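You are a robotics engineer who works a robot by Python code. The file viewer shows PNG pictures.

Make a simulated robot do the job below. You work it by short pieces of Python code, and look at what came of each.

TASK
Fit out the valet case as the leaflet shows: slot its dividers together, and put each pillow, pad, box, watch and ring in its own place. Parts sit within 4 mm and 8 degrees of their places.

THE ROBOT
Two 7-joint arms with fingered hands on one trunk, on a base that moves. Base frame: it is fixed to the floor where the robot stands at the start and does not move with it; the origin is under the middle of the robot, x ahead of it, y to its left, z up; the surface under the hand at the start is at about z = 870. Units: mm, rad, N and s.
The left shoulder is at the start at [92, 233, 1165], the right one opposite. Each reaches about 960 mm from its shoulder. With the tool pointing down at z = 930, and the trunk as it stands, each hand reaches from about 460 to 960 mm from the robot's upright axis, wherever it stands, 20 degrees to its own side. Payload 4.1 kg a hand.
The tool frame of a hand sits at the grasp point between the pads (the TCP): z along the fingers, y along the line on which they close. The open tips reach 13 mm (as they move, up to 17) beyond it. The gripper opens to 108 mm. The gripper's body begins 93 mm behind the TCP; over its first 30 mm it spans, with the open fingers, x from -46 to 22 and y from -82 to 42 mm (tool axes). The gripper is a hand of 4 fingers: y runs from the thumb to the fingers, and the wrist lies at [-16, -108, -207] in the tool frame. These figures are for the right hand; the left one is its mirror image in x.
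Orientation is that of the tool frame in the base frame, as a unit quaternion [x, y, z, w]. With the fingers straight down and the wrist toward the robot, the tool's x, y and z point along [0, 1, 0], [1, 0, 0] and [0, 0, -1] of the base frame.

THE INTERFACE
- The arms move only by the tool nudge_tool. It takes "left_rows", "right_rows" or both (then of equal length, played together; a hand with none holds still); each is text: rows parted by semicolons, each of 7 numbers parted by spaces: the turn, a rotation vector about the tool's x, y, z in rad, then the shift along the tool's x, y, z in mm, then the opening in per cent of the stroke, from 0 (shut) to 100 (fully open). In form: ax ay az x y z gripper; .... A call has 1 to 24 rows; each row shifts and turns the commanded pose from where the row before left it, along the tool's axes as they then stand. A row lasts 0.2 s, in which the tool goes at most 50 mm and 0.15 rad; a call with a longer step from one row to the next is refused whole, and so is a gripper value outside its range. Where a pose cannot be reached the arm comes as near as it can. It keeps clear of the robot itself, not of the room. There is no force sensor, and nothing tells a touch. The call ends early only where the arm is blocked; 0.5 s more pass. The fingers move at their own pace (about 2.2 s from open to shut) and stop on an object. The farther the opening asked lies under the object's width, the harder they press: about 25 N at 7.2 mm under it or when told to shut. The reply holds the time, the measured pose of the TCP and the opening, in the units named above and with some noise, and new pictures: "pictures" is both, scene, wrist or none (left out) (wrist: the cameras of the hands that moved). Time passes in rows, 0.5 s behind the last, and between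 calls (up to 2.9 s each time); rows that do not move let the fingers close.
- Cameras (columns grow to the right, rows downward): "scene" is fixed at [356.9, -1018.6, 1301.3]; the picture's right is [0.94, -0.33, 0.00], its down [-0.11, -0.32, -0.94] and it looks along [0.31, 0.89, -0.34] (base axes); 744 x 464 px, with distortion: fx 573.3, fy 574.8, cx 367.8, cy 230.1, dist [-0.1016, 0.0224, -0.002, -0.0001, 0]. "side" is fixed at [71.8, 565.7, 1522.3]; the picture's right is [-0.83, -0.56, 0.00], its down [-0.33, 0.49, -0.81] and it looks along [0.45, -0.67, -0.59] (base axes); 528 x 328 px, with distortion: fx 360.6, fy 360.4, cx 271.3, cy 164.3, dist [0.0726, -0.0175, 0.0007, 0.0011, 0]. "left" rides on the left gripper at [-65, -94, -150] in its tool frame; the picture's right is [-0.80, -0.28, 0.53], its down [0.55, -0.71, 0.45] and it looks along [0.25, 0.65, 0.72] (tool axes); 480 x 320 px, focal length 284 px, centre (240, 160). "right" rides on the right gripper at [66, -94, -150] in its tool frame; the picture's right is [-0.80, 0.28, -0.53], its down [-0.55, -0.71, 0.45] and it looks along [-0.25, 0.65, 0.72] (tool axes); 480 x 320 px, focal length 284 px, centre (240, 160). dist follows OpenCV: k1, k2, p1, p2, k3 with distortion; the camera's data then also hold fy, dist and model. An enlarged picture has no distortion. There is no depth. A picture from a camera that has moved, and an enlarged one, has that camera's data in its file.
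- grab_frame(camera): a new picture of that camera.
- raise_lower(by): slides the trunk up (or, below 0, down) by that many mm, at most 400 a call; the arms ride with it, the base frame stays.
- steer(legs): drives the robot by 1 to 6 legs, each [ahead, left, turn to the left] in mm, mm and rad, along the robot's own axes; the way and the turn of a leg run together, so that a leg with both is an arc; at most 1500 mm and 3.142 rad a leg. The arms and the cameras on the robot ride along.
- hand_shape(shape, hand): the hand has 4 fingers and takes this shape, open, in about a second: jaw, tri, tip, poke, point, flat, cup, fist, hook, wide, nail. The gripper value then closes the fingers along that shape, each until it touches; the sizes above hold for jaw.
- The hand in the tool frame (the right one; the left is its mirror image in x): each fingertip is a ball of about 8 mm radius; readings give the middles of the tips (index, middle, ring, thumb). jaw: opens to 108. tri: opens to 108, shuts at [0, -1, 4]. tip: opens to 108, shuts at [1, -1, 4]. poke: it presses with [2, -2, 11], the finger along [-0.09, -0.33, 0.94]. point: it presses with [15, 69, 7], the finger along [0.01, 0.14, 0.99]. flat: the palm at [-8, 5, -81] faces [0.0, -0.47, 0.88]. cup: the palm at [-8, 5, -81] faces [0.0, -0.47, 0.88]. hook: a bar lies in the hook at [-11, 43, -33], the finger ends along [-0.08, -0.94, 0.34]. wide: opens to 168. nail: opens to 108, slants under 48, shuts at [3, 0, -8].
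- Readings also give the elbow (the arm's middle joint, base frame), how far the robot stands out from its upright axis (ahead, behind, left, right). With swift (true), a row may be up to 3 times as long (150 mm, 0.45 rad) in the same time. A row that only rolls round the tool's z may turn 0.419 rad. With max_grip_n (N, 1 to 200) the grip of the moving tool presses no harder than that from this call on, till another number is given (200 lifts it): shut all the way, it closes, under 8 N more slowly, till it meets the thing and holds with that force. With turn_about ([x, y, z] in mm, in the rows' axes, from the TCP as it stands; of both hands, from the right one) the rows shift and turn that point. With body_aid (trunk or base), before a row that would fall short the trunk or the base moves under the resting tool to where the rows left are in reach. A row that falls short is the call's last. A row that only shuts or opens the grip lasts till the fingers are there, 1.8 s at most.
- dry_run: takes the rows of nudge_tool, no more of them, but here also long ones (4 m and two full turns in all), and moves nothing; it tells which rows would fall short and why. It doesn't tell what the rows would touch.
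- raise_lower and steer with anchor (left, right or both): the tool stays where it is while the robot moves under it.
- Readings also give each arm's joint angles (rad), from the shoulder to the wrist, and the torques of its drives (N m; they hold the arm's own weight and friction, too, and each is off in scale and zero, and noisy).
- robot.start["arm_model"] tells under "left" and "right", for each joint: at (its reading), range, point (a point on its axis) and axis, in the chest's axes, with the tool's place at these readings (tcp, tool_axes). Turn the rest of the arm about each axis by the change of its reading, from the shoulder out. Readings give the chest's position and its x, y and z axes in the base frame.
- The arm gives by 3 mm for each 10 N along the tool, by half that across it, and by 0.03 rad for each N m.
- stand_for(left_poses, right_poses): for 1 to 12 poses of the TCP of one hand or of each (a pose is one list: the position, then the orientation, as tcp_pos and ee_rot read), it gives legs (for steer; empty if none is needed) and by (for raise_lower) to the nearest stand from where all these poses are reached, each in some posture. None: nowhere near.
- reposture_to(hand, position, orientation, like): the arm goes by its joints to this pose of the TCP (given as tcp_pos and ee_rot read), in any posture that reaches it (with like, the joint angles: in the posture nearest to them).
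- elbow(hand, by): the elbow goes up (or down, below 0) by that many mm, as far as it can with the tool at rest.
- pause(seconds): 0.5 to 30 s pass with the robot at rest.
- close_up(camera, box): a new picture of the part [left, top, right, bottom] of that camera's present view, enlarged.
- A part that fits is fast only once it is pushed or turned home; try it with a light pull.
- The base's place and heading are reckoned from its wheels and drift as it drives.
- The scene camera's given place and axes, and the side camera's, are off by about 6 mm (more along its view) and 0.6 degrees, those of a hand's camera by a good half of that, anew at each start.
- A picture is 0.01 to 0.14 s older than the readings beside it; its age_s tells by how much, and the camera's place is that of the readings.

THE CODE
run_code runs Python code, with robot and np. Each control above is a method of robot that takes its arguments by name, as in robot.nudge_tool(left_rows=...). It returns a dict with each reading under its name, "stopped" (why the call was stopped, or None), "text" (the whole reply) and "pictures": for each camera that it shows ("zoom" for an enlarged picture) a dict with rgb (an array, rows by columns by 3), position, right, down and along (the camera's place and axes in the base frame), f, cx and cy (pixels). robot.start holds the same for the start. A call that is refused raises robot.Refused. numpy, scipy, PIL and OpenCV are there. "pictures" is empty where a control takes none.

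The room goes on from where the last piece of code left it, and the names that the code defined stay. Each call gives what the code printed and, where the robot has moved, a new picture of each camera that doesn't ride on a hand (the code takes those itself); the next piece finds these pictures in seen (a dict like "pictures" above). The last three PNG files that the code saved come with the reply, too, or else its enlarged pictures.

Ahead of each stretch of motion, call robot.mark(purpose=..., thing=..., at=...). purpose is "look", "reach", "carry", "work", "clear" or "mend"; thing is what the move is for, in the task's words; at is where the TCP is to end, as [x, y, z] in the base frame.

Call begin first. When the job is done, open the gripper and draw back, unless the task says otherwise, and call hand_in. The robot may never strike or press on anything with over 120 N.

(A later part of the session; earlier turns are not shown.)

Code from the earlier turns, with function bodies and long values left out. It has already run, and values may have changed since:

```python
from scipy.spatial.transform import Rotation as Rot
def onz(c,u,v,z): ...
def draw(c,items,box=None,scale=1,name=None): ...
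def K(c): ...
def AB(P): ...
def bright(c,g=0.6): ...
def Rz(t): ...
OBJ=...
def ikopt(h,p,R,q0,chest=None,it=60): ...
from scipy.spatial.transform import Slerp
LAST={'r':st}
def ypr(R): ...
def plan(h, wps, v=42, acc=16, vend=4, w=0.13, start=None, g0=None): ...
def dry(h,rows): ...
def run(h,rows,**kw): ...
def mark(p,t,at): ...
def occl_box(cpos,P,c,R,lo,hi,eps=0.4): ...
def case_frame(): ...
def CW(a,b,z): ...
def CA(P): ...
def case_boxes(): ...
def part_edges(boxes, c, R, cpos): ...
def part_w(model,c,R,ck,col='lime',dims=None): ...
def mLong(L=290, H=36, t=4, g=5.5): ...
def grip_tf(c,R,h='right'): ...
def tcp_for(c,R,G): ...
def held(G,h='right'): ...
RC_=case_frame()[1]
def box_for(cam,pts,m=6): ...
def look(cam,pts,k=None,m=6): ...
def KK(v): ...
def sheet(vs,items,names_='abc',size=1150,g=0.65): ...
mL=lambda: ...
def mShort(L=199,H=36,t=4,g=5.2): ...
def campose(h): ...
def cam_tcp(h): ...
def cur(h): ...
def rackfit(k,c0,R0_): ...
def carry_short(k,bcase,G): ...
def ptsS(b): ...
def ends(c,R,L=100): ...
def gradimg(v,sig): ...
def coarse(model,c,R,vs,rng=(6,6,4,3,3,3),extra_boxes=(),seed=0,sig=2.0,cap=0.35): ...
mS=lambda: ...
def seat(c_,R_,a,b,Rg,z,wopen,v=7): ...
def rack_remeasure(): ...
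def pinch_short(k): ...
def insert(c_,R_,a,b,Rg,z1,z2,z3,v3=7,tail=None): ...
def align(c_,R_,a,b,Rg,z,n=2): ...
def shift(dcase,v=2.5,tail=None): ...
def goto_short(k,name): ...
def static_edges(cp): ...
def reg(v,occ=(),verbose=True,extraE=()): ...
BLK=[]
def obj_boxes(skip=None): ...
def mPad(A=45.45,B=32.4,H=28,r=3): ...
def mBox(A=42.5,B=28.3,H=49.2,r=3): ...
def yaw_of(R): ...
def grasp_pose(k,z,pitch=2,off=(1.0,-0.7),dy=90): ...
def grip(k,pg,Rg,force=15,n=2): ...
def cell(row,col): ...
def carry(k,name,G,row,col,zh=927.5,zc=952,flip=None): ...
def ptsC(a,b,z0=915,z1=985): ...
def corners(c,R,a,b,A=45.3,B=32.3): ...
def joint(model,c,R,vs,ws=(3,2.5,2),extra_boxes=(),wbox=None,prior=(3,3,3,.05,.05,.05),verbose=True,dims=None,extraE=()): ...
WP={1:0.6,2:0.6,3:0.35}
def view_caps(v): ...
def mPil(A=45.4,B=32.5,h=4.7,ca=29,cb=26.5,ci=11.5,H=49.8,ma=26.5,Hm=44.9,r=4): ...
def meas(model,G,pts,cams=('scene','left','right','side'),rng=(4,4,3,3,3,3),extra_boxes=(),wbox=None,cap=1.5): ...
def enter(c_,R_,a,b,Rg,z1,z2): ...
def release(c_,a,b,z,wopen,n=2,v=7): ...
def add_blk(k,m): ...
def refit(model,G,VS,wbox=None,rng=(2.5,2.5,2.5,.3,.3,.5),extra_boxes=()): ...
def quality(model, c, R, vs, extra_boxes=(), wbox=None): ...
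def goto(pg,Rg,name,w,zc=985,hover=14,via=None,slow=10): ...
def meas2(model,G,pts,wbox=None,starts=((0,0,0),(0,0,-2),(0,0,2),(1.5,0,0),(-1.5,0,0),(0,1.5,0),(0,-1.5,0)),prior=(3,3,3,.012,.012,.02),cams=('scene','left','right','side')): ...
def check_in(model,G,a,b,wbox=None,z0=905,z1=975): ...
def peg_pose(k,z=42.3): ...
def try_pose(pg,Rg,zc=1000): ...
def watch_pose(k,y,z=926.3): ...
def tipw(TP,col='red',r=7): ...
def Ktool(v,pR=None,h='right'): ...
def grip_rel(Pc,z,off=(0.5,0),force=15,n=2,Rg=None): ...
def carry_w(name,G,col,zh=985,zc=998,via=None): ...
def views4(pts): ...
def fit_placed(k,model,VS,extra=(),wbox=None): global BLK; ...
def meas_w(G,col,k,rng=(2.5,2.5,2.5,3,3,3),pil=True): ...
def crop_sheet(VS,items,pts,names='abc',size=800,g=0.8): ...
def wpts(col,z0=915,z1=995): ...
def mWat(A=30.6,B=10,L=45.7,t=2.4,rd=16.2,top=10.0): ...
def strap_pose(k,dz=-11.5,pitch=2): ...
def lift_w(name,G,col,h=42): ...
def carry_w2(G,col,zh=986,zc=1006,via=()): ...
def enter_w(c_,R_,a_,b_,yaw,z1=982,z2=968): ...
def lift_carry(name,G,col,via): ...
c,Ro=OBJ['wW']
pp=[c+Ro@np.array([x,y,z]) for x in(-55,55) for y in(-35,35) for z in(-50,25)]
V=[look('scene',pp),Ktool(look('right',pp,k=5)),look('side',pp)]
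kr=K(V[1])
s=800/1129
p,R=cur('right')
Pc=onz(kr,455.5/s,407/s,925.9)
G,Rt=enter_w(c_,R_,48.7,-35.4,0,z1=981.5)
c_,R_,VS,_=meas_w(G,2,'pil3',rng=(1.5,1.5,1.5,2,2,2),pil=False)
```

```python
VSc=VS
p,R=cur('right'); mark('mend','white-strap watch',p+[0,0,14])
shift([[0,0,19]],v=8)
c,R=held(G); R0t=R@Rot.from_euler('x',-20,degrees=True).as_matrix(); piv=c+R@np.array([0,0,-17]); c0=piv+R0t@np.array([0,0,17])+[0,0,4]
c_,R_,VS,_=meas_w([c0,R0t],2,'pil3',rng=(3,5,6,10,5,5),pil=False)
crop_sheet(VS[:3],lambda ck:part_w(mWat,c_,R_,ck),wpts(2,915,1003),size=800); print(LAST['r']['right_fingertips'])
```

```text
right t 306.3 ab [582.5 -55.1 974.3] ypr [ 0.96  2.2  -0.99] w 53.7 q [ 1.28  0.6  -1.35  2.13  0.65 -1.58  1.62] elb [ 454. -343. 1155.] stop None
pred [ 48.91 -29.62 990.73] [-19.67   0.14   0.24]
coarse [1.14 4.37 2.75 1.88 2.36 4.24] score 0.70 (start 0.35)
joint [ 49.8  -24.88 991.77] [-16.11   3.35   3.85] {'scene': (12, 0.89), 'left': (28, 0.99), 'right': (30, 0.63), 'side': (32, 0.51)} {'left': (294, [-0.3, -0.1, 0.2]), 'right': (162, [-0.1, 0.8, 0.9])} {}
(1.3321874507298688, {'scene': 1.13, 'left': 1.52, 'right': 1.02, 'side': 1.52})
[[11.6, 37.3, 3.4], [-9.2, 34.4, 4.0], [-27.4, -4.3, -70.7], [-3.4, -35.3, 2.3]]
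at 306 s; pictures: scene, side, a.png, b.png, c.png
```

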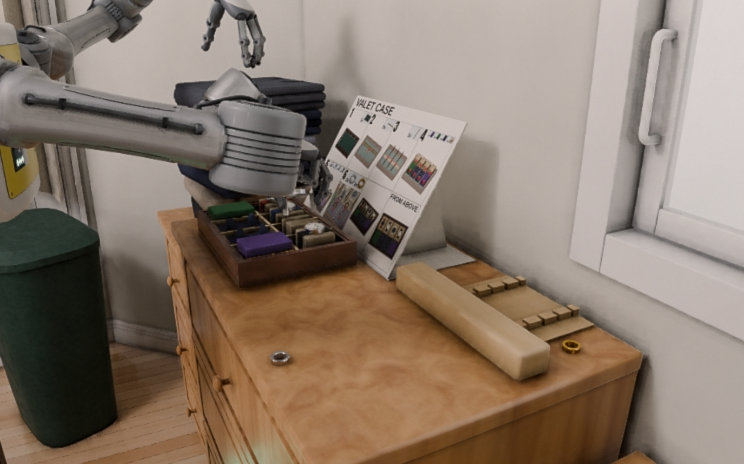

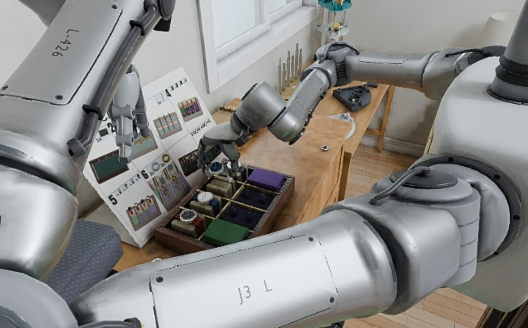

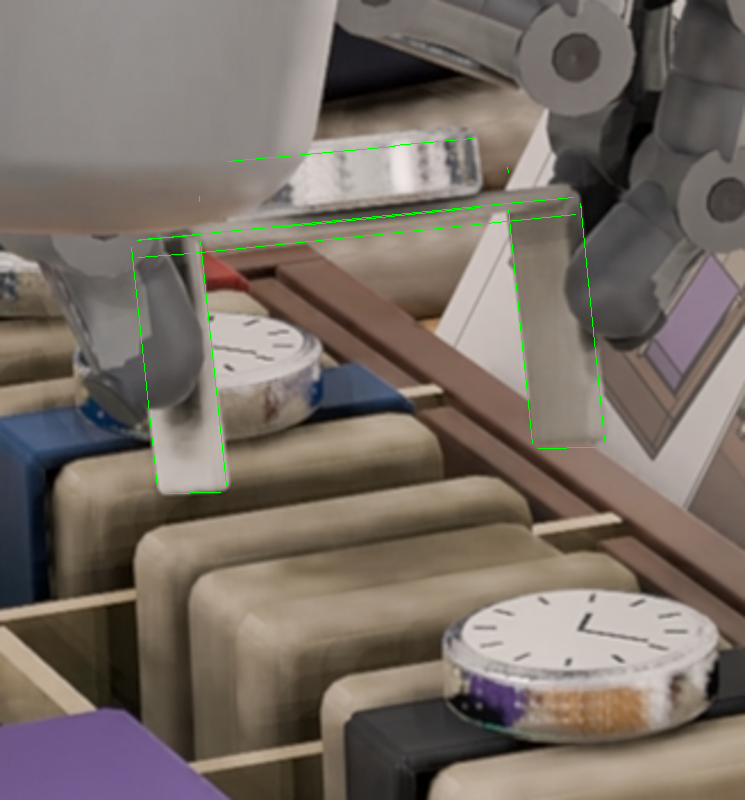

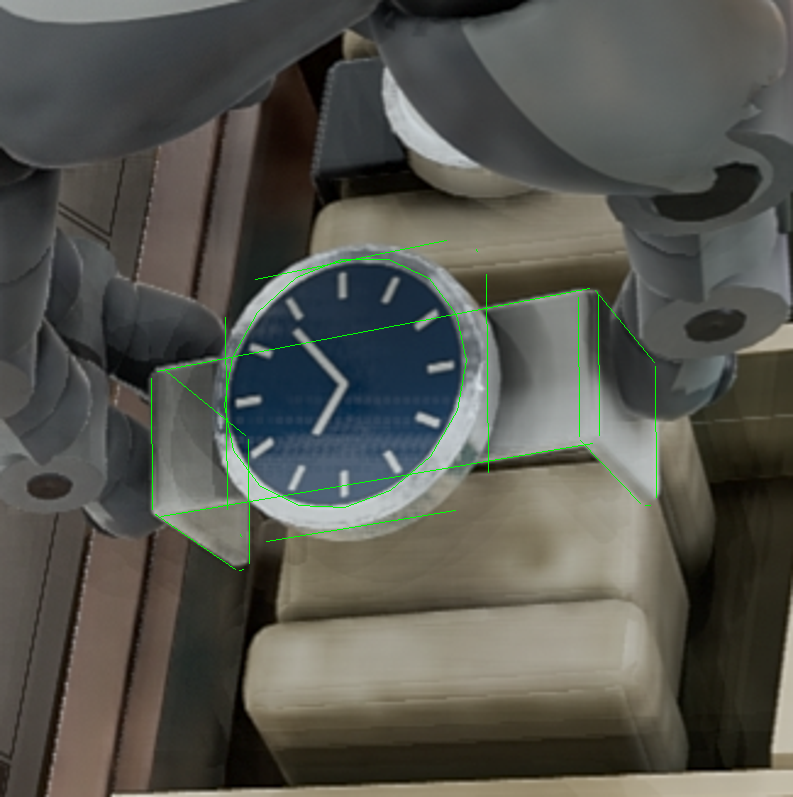

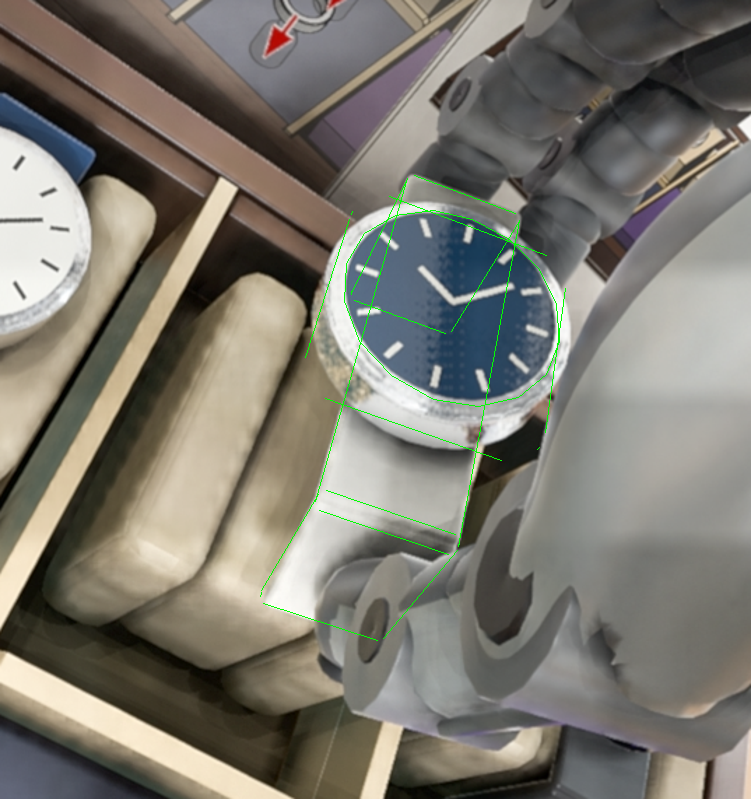

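```python
def refit(c,R,VS,rng=(1.5,2,2,4,3,3)):
    c,R=coarse(mWat,c,R,VS,rng=rng,extra_boxes=BLK,cap=1.5,sig=1.6); c,R=joint(mWat,c,R,VS,ws=(2.5,2)); print(quality(mWat,c,R,VS)); return c,R
def legc(c,R): 
    for x in(28.2,-28.2): print('leg',x,[CA(c+R@np.array([x,y,-45.7])).round(1) for y in(-10,10)])
c_,R_=refit(c_,R_,VS); legc(c_,R_)
cc,Rc=refit(c_+[0,0,-14]+RC_@np.array([0,2,0]),R_,VSc,rng=(3,4,3,5,4,4)); legc(cc,Rc)
cp=fit_placed('pil3',mPil,VS,extra=[(c_,R_,np.array(b[0])-1,np.array(b[1])+1) for b in mWat()['boxes']],wbox=WP)
crop_sheet([VSc[0],VS[0],VS[3]],lambda ck:part_w(mWat,*((cc,Rc) if ck['rgb'] is VSc[0]['rgb'] else (c_,R_)),ck)+part_w(mPil,*cp,ck,'red'),wpts(2,915,1003),size=900)
```

```text
coarse [-0.1   0.34  0.51 -1.37 -0.07 -0.05] score 0.70 (start 0.68)
joint [ 49.78 -24.86 991.8 ] [-16.1    3.3    3.89] {'scene': (12, 0.91), 'left': (28, 1.0), 'right': (30, 0.72), 'side': (31, 0.44)} {'left': (294, [-0.3, -0.1, 0.2]), 'right': (162, [-0.1, 0.8, 0.9])} {}
(1.3227519128719756, {'scene': 1.14, 'left': 1.52, 'right': 1.0, 'side': 1.49})
leg 28.2 [array([ 77. , -45.3, 949.1]), array([ 75.4, -26.2, 943.6])]
leg -28.2 [array([ 20.8, -49.2, 952.4]), array([ 19.2, -30. , 946.8])]
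coarse [-1.45 -1.32 -0.73 -0.36 -1.95 -2.91] score 0.77 (start 0.53)
joint [ 48.75 -24.36 977.26] [-16.68   1.26   1.66] {'scene': (21, 0.6), 'left': (24, 1.16), 'right': (30, 1.02), 'side': (28, 0.76)} {'left': (285, [-0.0, -0.1, 0.2]), 'right': (159, [1.7, 0.4, 0.2])} {}
(1.5356451220297382, {'scene': 1.04, 'left': 1.59, 'right': 1.86, 'side': 1.72})
leg 28.2 [array([ 76.7, -46.3, 935.7]), array([ 76. , -27.1, 930. ])]
leg -28.2 [array([ 20.3, -47.9, 937. ]), array([ 19.6, -28.7, 931.2])]
joint [ 48.62 -35.34 885.6 ] [0.   0.   0.54] {'scene': (32, 0.69), 'left': (28, 0.36), 'right': (41, 0.54), 'side': (24, 0.71)} {'left': (293, [-0.1, -0.1, 0.2]), 'right': (162, [-0.1, 1.0, 1.0])} {}
at 306 s; pictures: a.png, b.png, c.png
```

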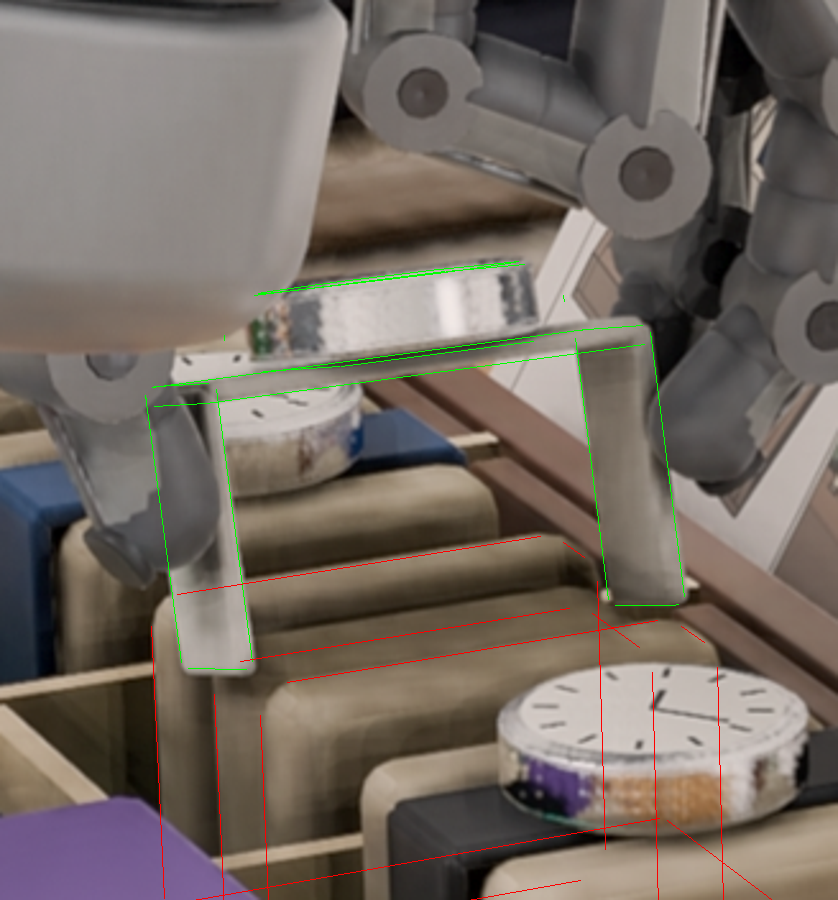

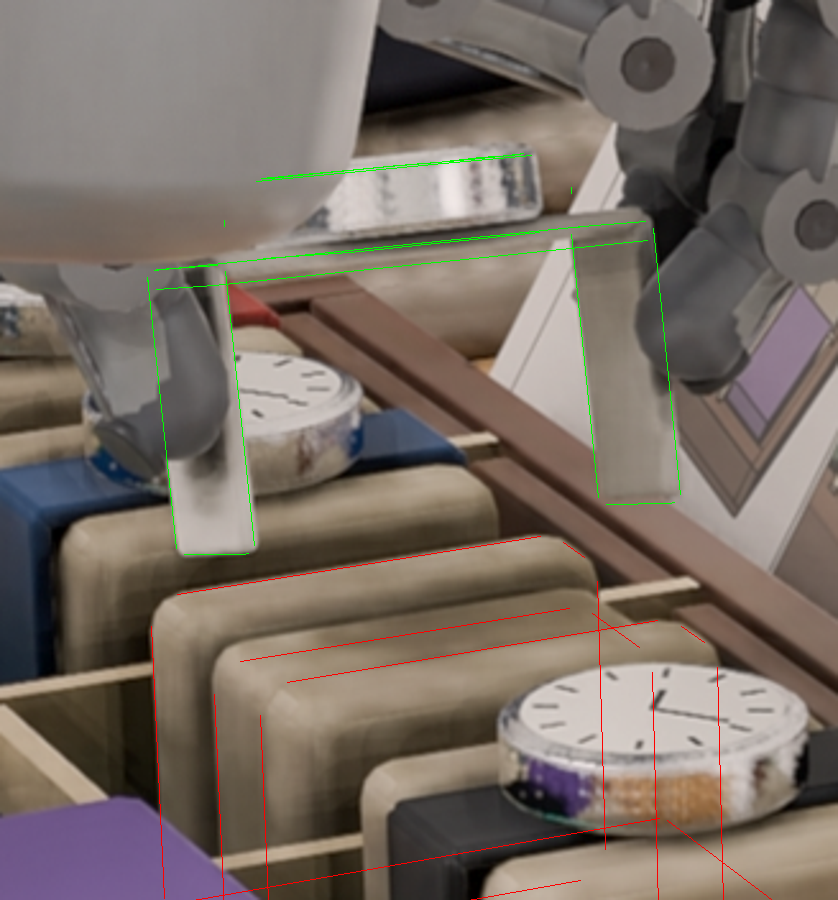

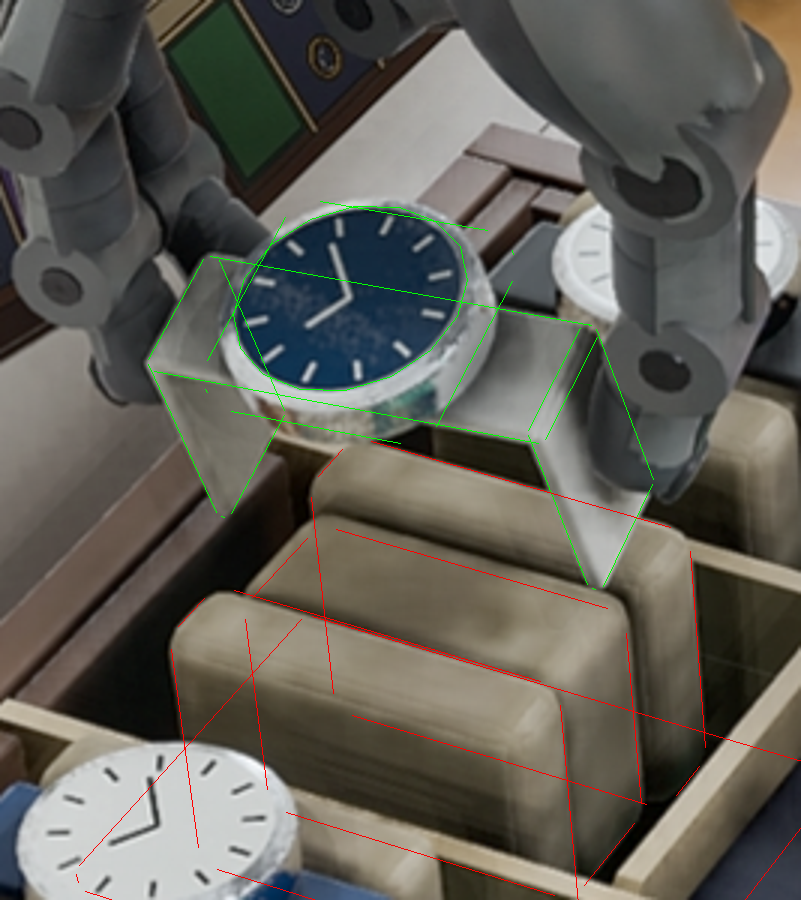

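```python
G=grip_tf(c_,R_); Rt=RC_@Rz(np.radians(0.2))
pT,RT=tcp_for(CW(48.6,-35.3,946),Rt,G); print(CA(pT).round(1),ypr(RT).round(1))
ft=np.array(LAST['r']['right_fingertips'])
for nm,x in zip(('index','middle','ring','thumb'),ft): print(nm,CA(pT+RT@x).round(1))
for nm,x in (('ringPIP',[-27,36,-33]),('ringDIP',[-27,10,-40]),('ringPIPedge',[-36,36,-24]),('midDIP',[-18,50,-3]),('thumbIP',[-13,-47,-13])): print(nm,CA(pT+RT@np.array(x)).round(1))
q,e1,e2,m=ikopt('right',pT,RT,np.array(LAST['r']['right_joint angles']),it=5); print(q.round(2),m.round(2))
k0=KK(VS[0]); p,R=cur('right')
v=look('scene',[p+np.array([x,y,z]) for x in(-70,80) for y in(-50,30) for z in(-30,80)]); draw(bright(K(v),0.7),[('ball',p+R@np.array([-36,36,-33]),8.5,'lime'),('ball',p+R@np.array([-36,10,-40]),7.5,'lime')],name='a.png',scale=1.3)
```

```text
[ 48.3 -40.8 926.1] [-4.1  4.3 15.3]
index [ 86.4 -31.9 928.7]
middle [ 82.3 -51.5 922.4]
ring [ 35.7 -85.  986.6]
thumb [ 13.3 -40.5 920.3]
ringPIP [ 79.3 -78.3 953.5]
ringDIP [ 52.8 -77.9 958.2]
ringPIPedge [ 79.6 -84.6 942.4]
midDIP [ 96.6 -63.1 928. ]
thumbIP [-4.000e-01 -5.270e+01  9.316e+02]
[ 1.05  0.67 -1.33  2.13  0.41 -1.34  1.75] [1.92 1.07 1.24 0.39 2.46 0.67 1.25]
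at 306 s; pictures: a.png
```

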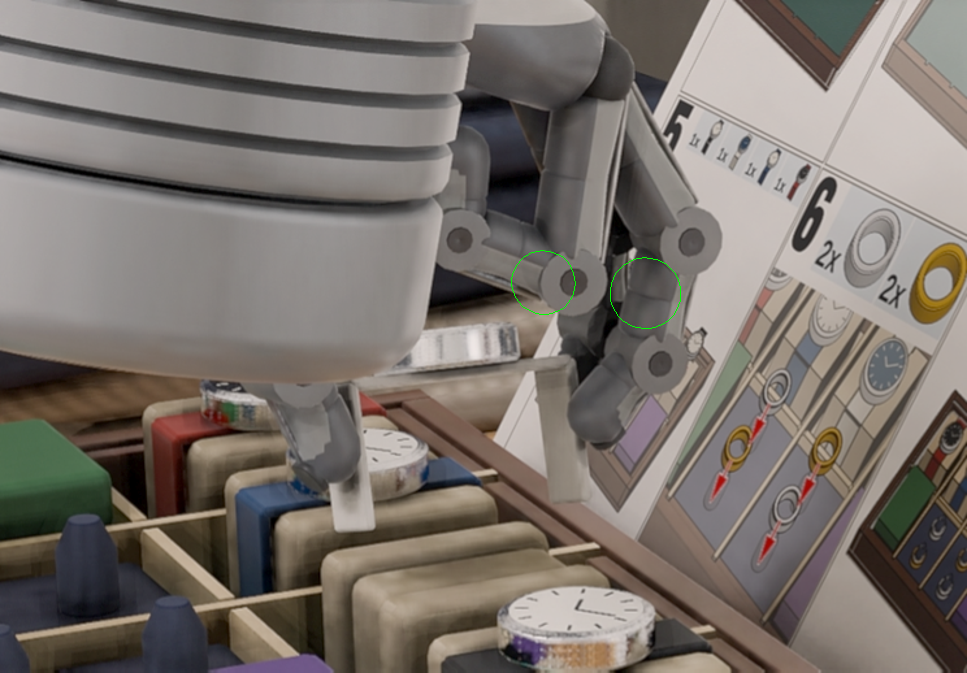

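```python
p,R=cur('right'); pT,RT=tcp_for(CW(48.6,-35.3,985.0),Rt,G)
Rm=Slerp([0,1],Rot.from_matrix([R,RT]))(0.75).as_matrix(); Rwm=Rm@G[1]; pm,_=tcp_for(CW(48.4,-36,945.5)+Rwm@np.array([0,0,45.7]),Rwm,G)
rows,_,_=plan('right',[dict(p=pm,R=Rm,r=3),dict(p=pT,R=RT,v=12)],v=30,vend=3,w=0.09); print(len(rows),dry('right',rows)['text'][:22])
mark('mend','white-strap watch',tcp_for(CW(48.6,-35.3,953),Rt,G)[0]); run('right',rows)
c_,R_,VS,cp=meas_w(G,2,'pil3',rng=(3,3,2.5,4,3,3)); legc(c_,R_); print(LAST['r']['right_fingertips'])
crop_sheet(VS[:3],lambda ck:part_w(mWat,c_,R_,ck)+part_w(mPil,*cp,ck,'red'),wpts(2),size=1000)
```

```text
6 every row is in reach

right t 308.0 ab [581.9 -59.8 965. ] ypr [-4.25  4.6  15.14] w 53.8 q [ 1.12  0.68 -1.29  2.19  0.49 -1.41  1.76] elb [ 424. -391. 1113.] stop None
pred [ 48.91 -34.89 985.04] [-0.25 -0.22  0.08]
coarse [-0.19 -0.32  1.65 -0.   -0.11 -0.45] score 0.77 (start 0.58)
joint [ 49.18 -35.71 985.98] [ 0.33 -0.19 -0.35] {'scene': (7, 0.9), 'left': (30, 0.82), 'right': (29, 0.69), 'side': (30, 0.34)} {'left': (296, [-0.2, -0.0, 0.1]), 'right': (143, [0.4, -0.1, 0.5])} {}
(1.7263928253522893, {'scene': 1.43, 'left': 1.72, 'right': 1.51, 'side': 1.93})
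joint [ 48.87 -35.62 885.38] [-0.02 -0.    0.59] {'scene': (28, 1.13), 'left': (29, 0.67), 'right': (42, 0.43), 'side': (22, 0.81)} {'left': (295, [-0.0, 0.0, -0.0]), 'right': (142, [0.3, 0.5, 0.7])} {}
leg 28.2 [array([ 77.5, -45.6, 940.3]), array([ 77.6, -25.6, 940.4])]
leg -28.2 [array([ 21.1, -45.3, 940.1]), array([ 21.2, -25.3, 940.2])]
[[9.1, 36.7, 4.1], [-8.9, 32.6, 4.2], [-27.4, -4.3, -70.7], [-3.3, -34.9, 3.1]]
at 308 s; pictures: scene, side, a.png, b.png, c.png
```

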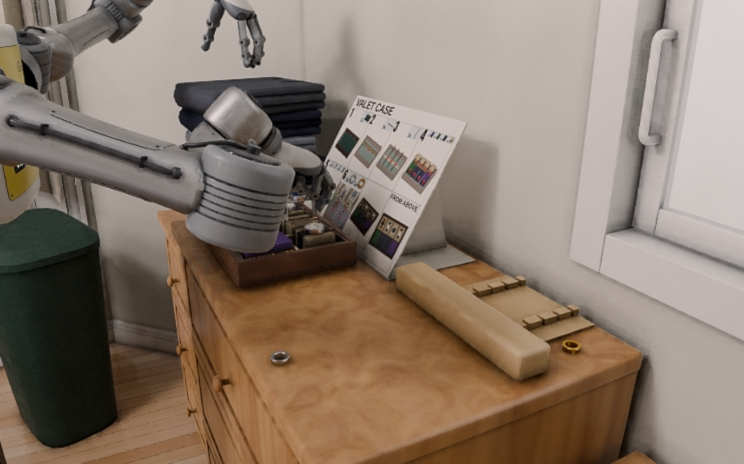

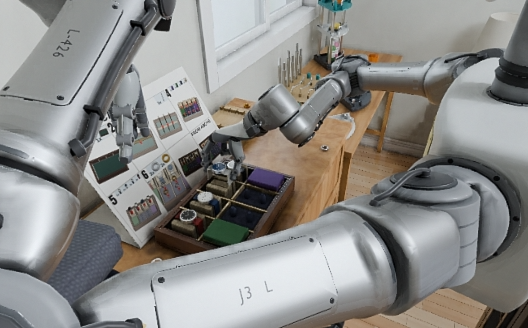

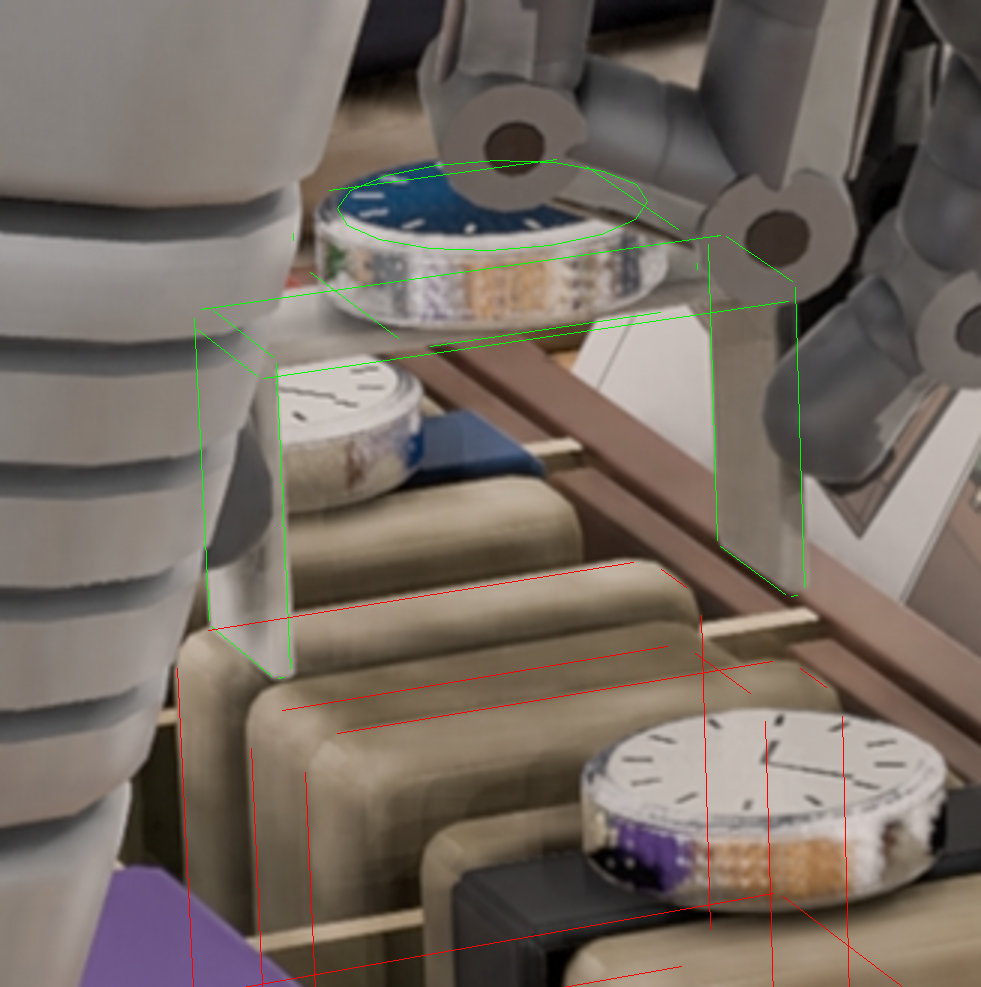

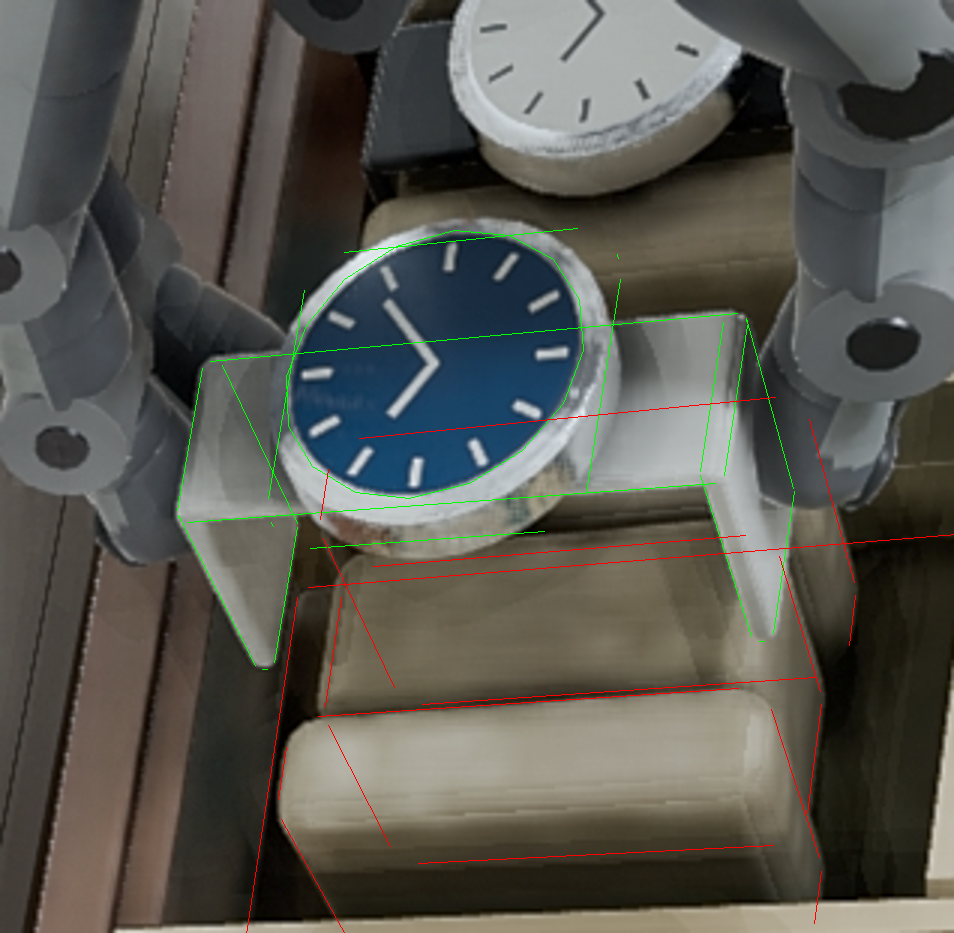

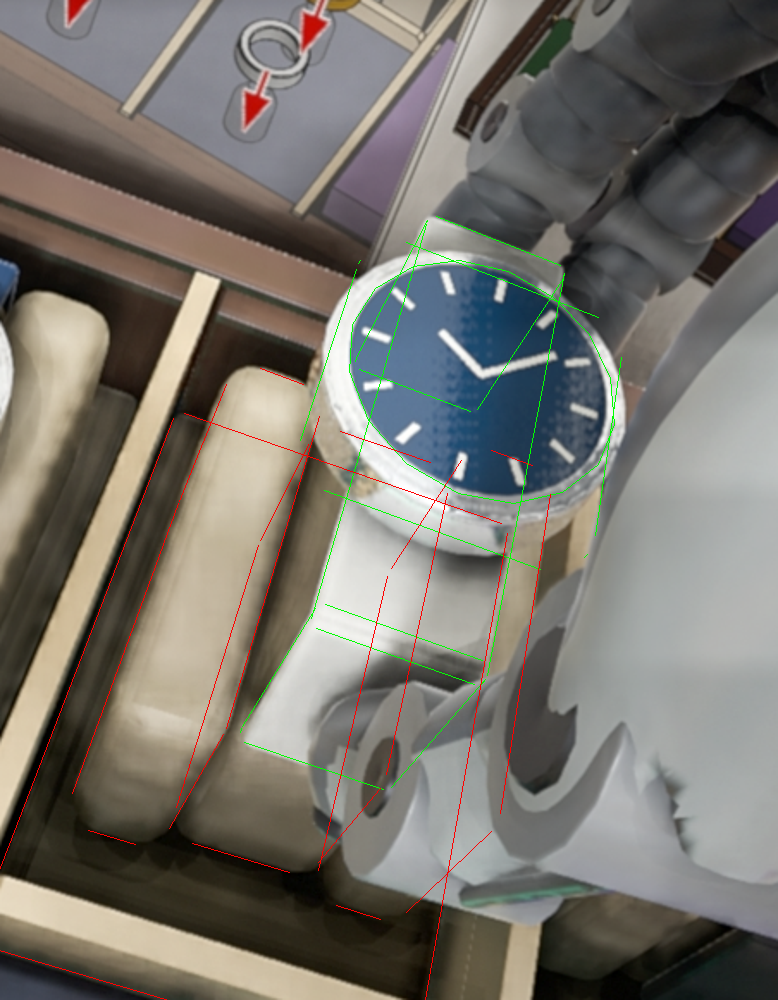

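```python
Rt=RC_@Rz(np.radians(0.4)); G=grip_tf(c_,R_); p1,R1=tcp_for(CW(48.7,-34.9,983),Rt,G); p2,_=tcp_for(CW(48.7,-34.9,977.5),Rt,G)
rows,_,_=plan('right',[dict(p=p1,R=R1,r=0,v=2),dict(p=p2,v=2)],vend=2,w=0.6); run('right',rows)
c_,R_,VS,_=meas_w(G,2,'pil3',rng=(2,2,2.5,4,3,3),pil=False); legc(c_,R_); print(LAST['r']['right_fingertips'])
crop_sheet(VS[:3],lambda ck:part_w(mWat,c_,R_,ck),wpts(2),size=850)
```

```text
right t 309.5 ab [578.8 -58.6 955.7] ypr [-3.8   4.4  14.71] w 53.7 q [ 1.11  0.68 -1.3   2.18  0.48 -1.4   1.75] elb [ 422. -392. 1109.] stop None
pred [ 46.63 -34.67 976.82] [-0.06  0.09  0.08]
coarse [ 1.44  0.71  1.49 -1.08  0.06  0.58] score 0.77 (start 0.52)
joint [ 48.21 -34.33 977.75] [0.25 0.16 0.87] {'scene': (8, 1.21), 'left': (29, 0.76), 'right': (30, 0.64), 'side': (30, 0.48)} {'left': (292, [-0.1, -0.0, 0.1]), 'right': (143, [0.2, -0.5, 0.8])} {}
(1.6851186156916231, {'scene': 0.81, 'left': 1.96, 'right': 1.51, 'side': 1.75})
leg 28.2 [array([ 76.4, -43.7, 931.9]), array([ 76.1, -23.7, 932. ])]
leg -28.2 [array([ 20. , -44.6, 932.1]), array([ 19.7, -24.6, 932.2])]
[[9.9, 37.0, 3.7], [-8.8, 34.5, 4.6], [-27.4, -4.3, -70.7], [-2.8, -34.7, 2.2]]
at 310 s; pictures: scene, side, a.png, b.png, c.png
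```

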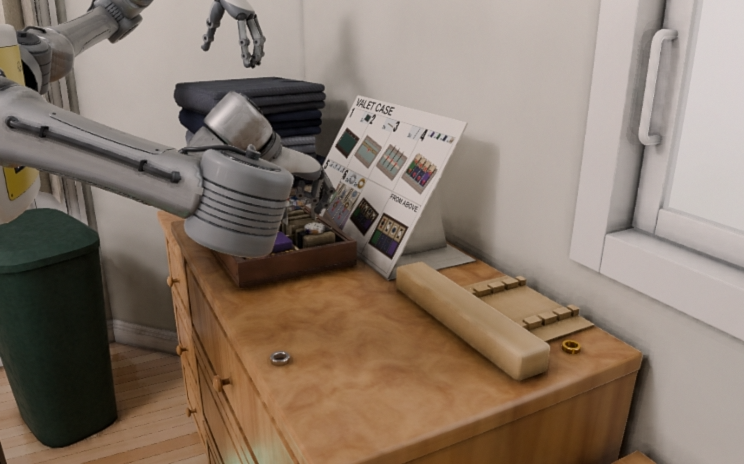

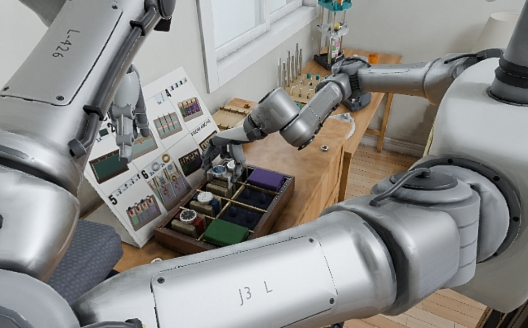

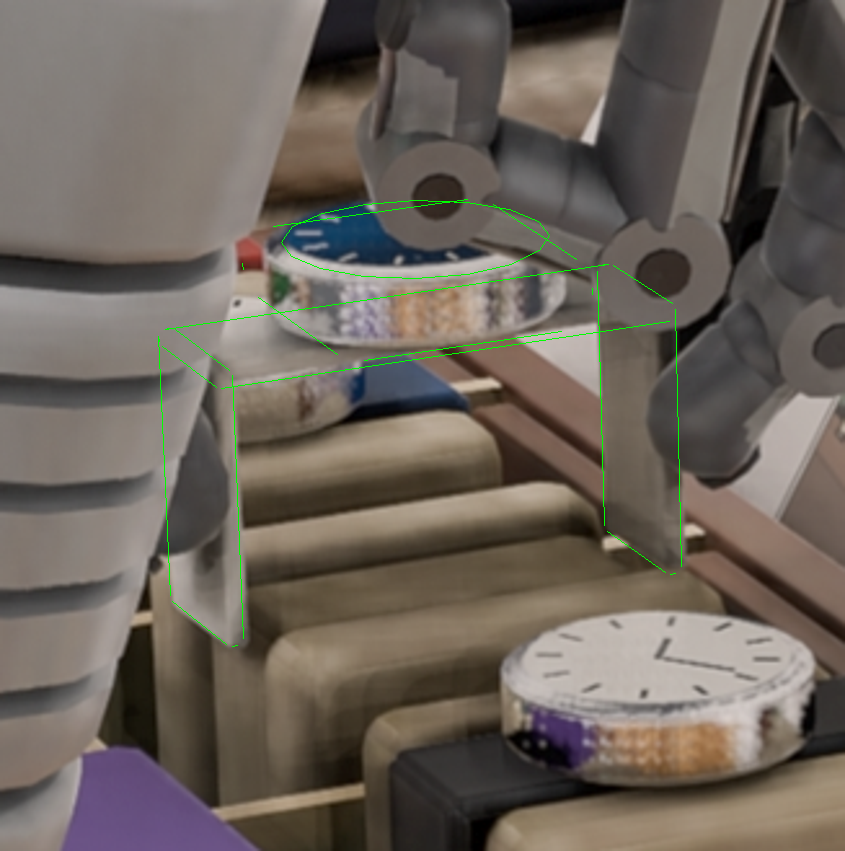

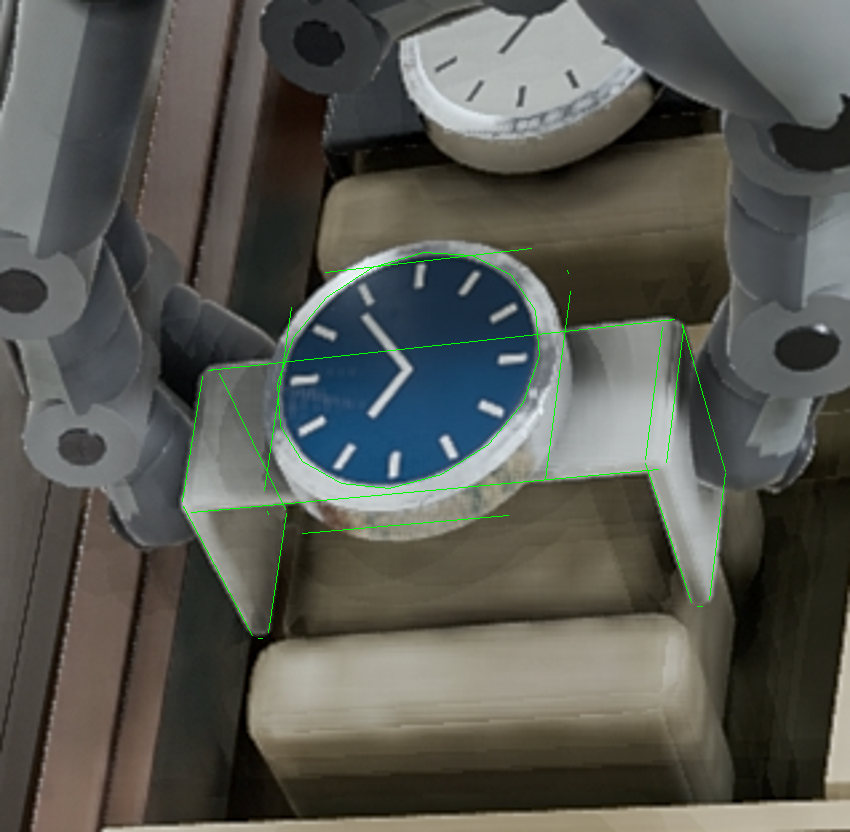

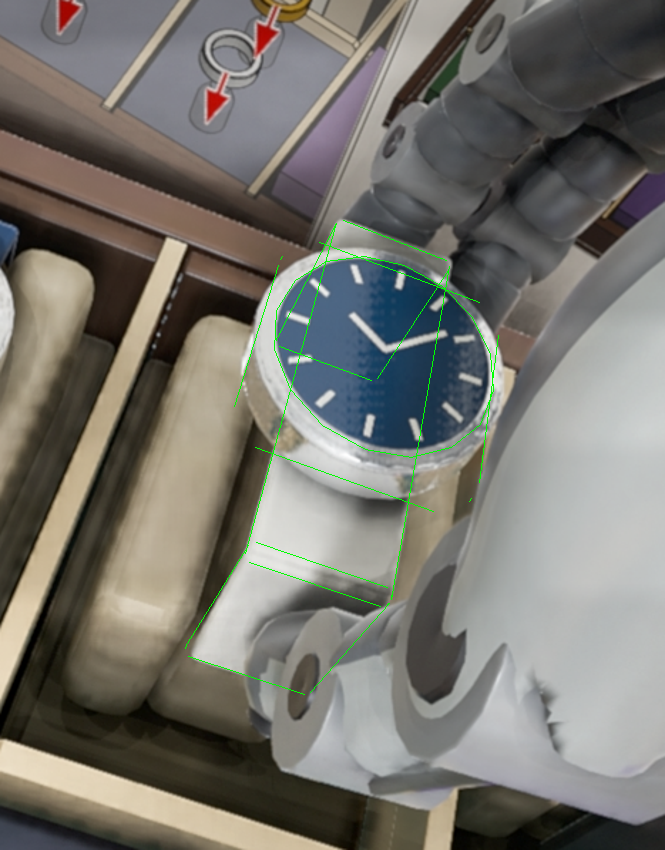

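```python
G=grip_tf(c_,R_); p,R=cur('right')
rows,_,_=plan('right',[dict(p=p+RC_@np.array([0.5,-0.7,-1.5]),R=R,r=0,v=1.5),dict(p=p+RC_@np.array([0.5,-0.8,-12]),v=3)],vend=2); run('right',rows)
c_,R_,VS,_=meas_w(G,2,'pil3',rng=(2,2,2.5,4,3,3),pil=False); legc(c_,R_); print(LAST['r']['right_fingertips'])
crop_sheet([VS[0],VS[1],VS[3]],lambda ck:part_w(mWat,c_,R_,ck),wpts(2),size=850)
```

```text
right t 311.0 ab [581.1 -59.6 944.8] ypr [-3.8   4.4  14.71] w 53.8 q [ 1.09  0.67 -1.31  2.16  0.45 -1.38  1.75] elb [ 422. -392. 1100.] stop None
pred [ 49.53 -35.17 966.84] [0.26 0.08 0.86]
coarse [-0.76  0.66 -0.43 -2.1   1.01 -0.65] score 0.80 (start 0.60)
joint [ 48.64 -34.52 966.64] [-1.59  2.02  0.18] {'scene': (9, 0.55), 'left': (25, 1.01), 'right': (28, 0.73), 'side': (26, 0.54)} {'left': (285, [-0.1, -0.1, 0.0]), 'right': (146, [0.3, -0.2, 1.9])} {}
(1.5326726931140795, {'scene': 1.09, 'left': 1.27, 'right': 2.1, 'side': 1.49})
leg 28.2 [array([ 75.3, -45.7, 920.3]), array([ 75.2, -25.7, 919.7])]
leg -28.2 [array([ 18.9, -45.9, 922.3]), array([ 18.8, -25.9, 921.7])]
[[9.9, 37.0, 3.7], [-8.8, 34.5, 4.6], [-27.4, -4.3, -70.7], [-2.8, -34.7, 2.2]]
at 311 s; pictures: scene, side, a.png, b.png, c.png
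```

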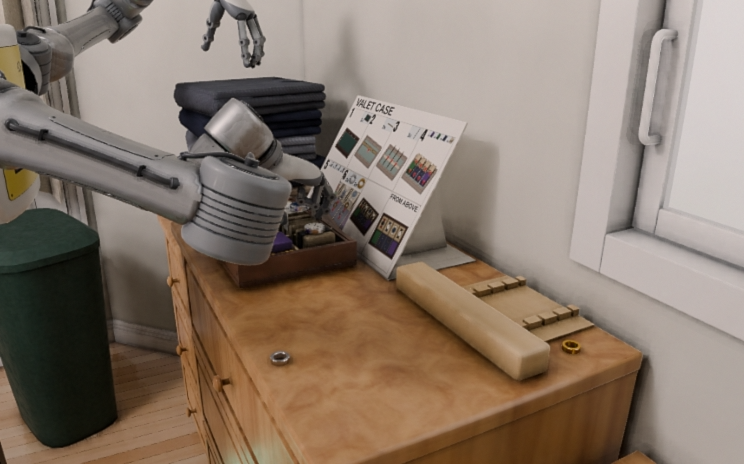

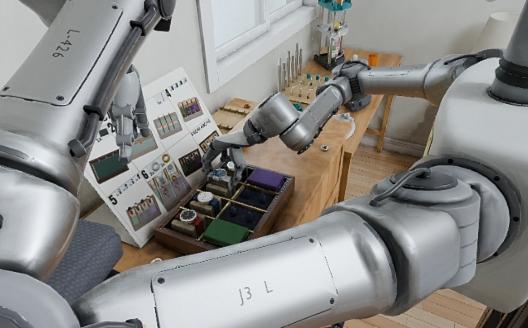

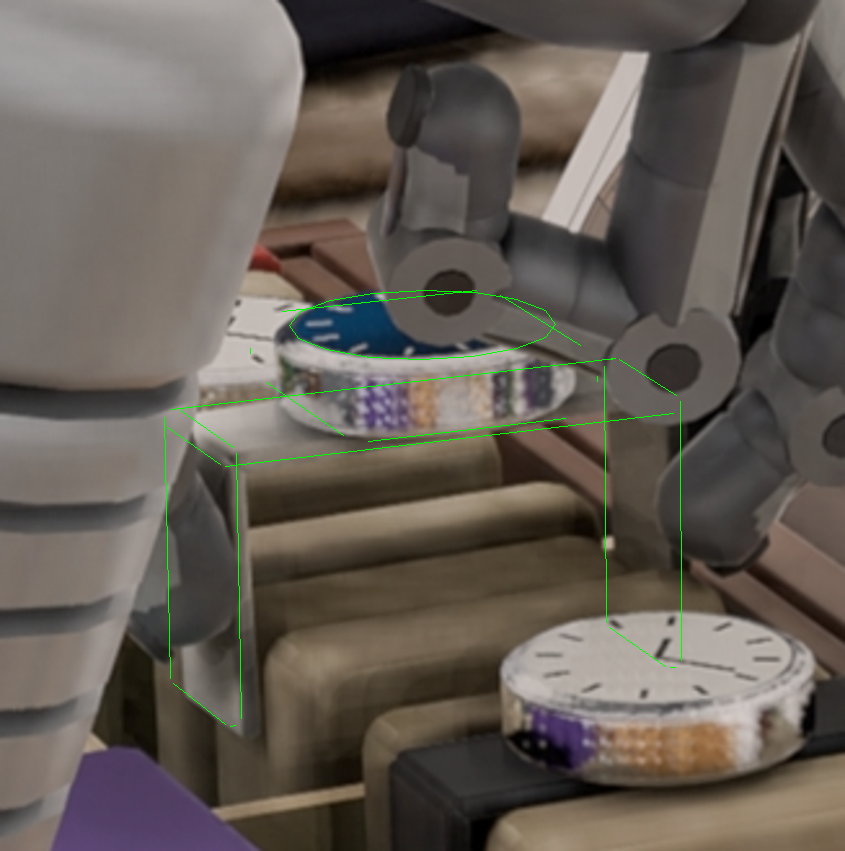

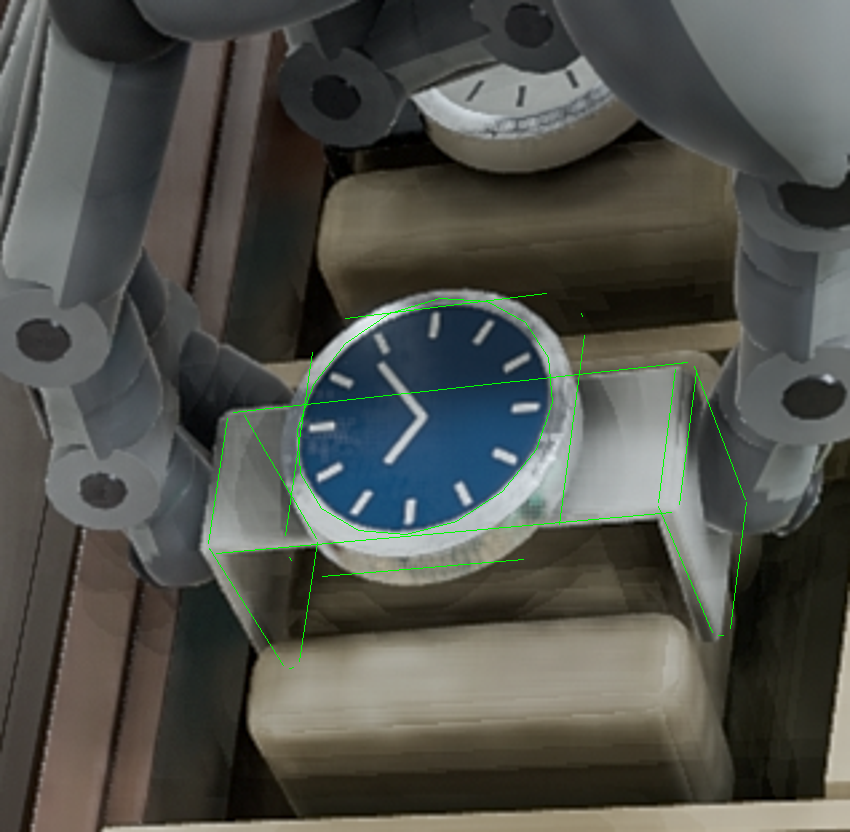

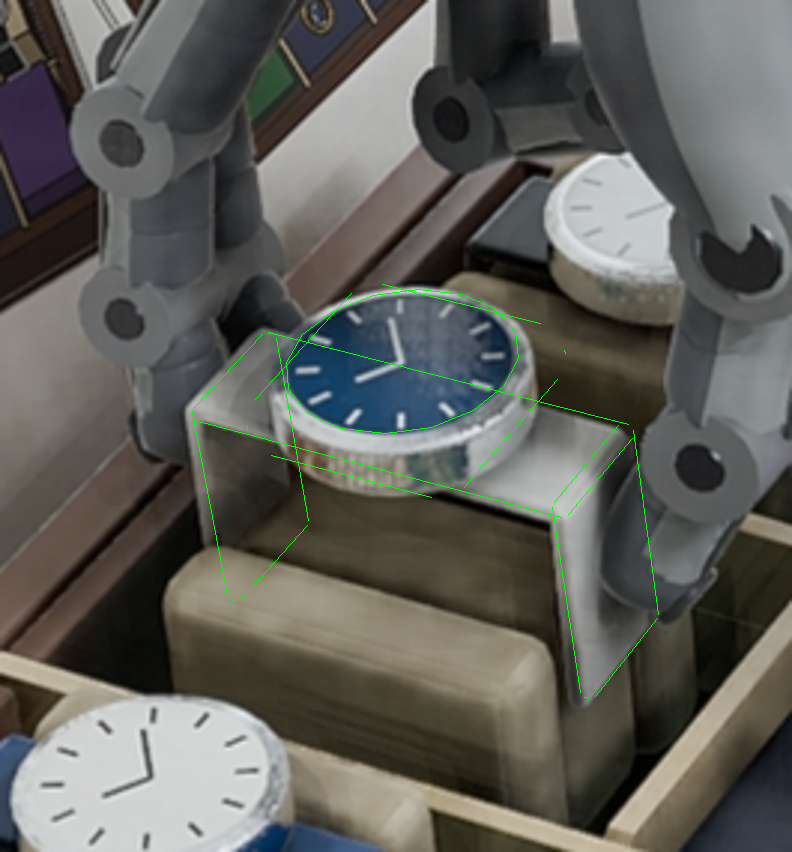

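```python
p,R=cur('right')
rows,_,_=plan('right',[dict(p=p+RC_@np.array([0,-0.3,-12]),R=R,v=3)],vend=2); run('right',rows,max_grip_n=4); print(LAST['r']['right_fingertips'])
V=[look('scene',wpts(2)),look('left',wpts(2)),look('side',wpts(2))]
crop_sheet(V,lambda ck:part_w(mWat,CW(48.7,-35.3,954.6),RC_,ck),wpts(2),size=750)
```

```text
right t 312.5 ab [581.3 -60.8 940.1] ypr [-3.81  5.7  14.82] w 56.8 q [ 1.08  0.67 -1.33  2.15  0.41 -1.37  1.76] elb [ 418. -390. 1099.] stop None
[[9.9, 37.0, 3.7], [-7.7, 34.0, 2.0], [-26.8, -6.1, -69.3], [-3.2, -35.7, 3.4]]
at 313 s; pictures: scene, side, a.png, b.png, c.png
```

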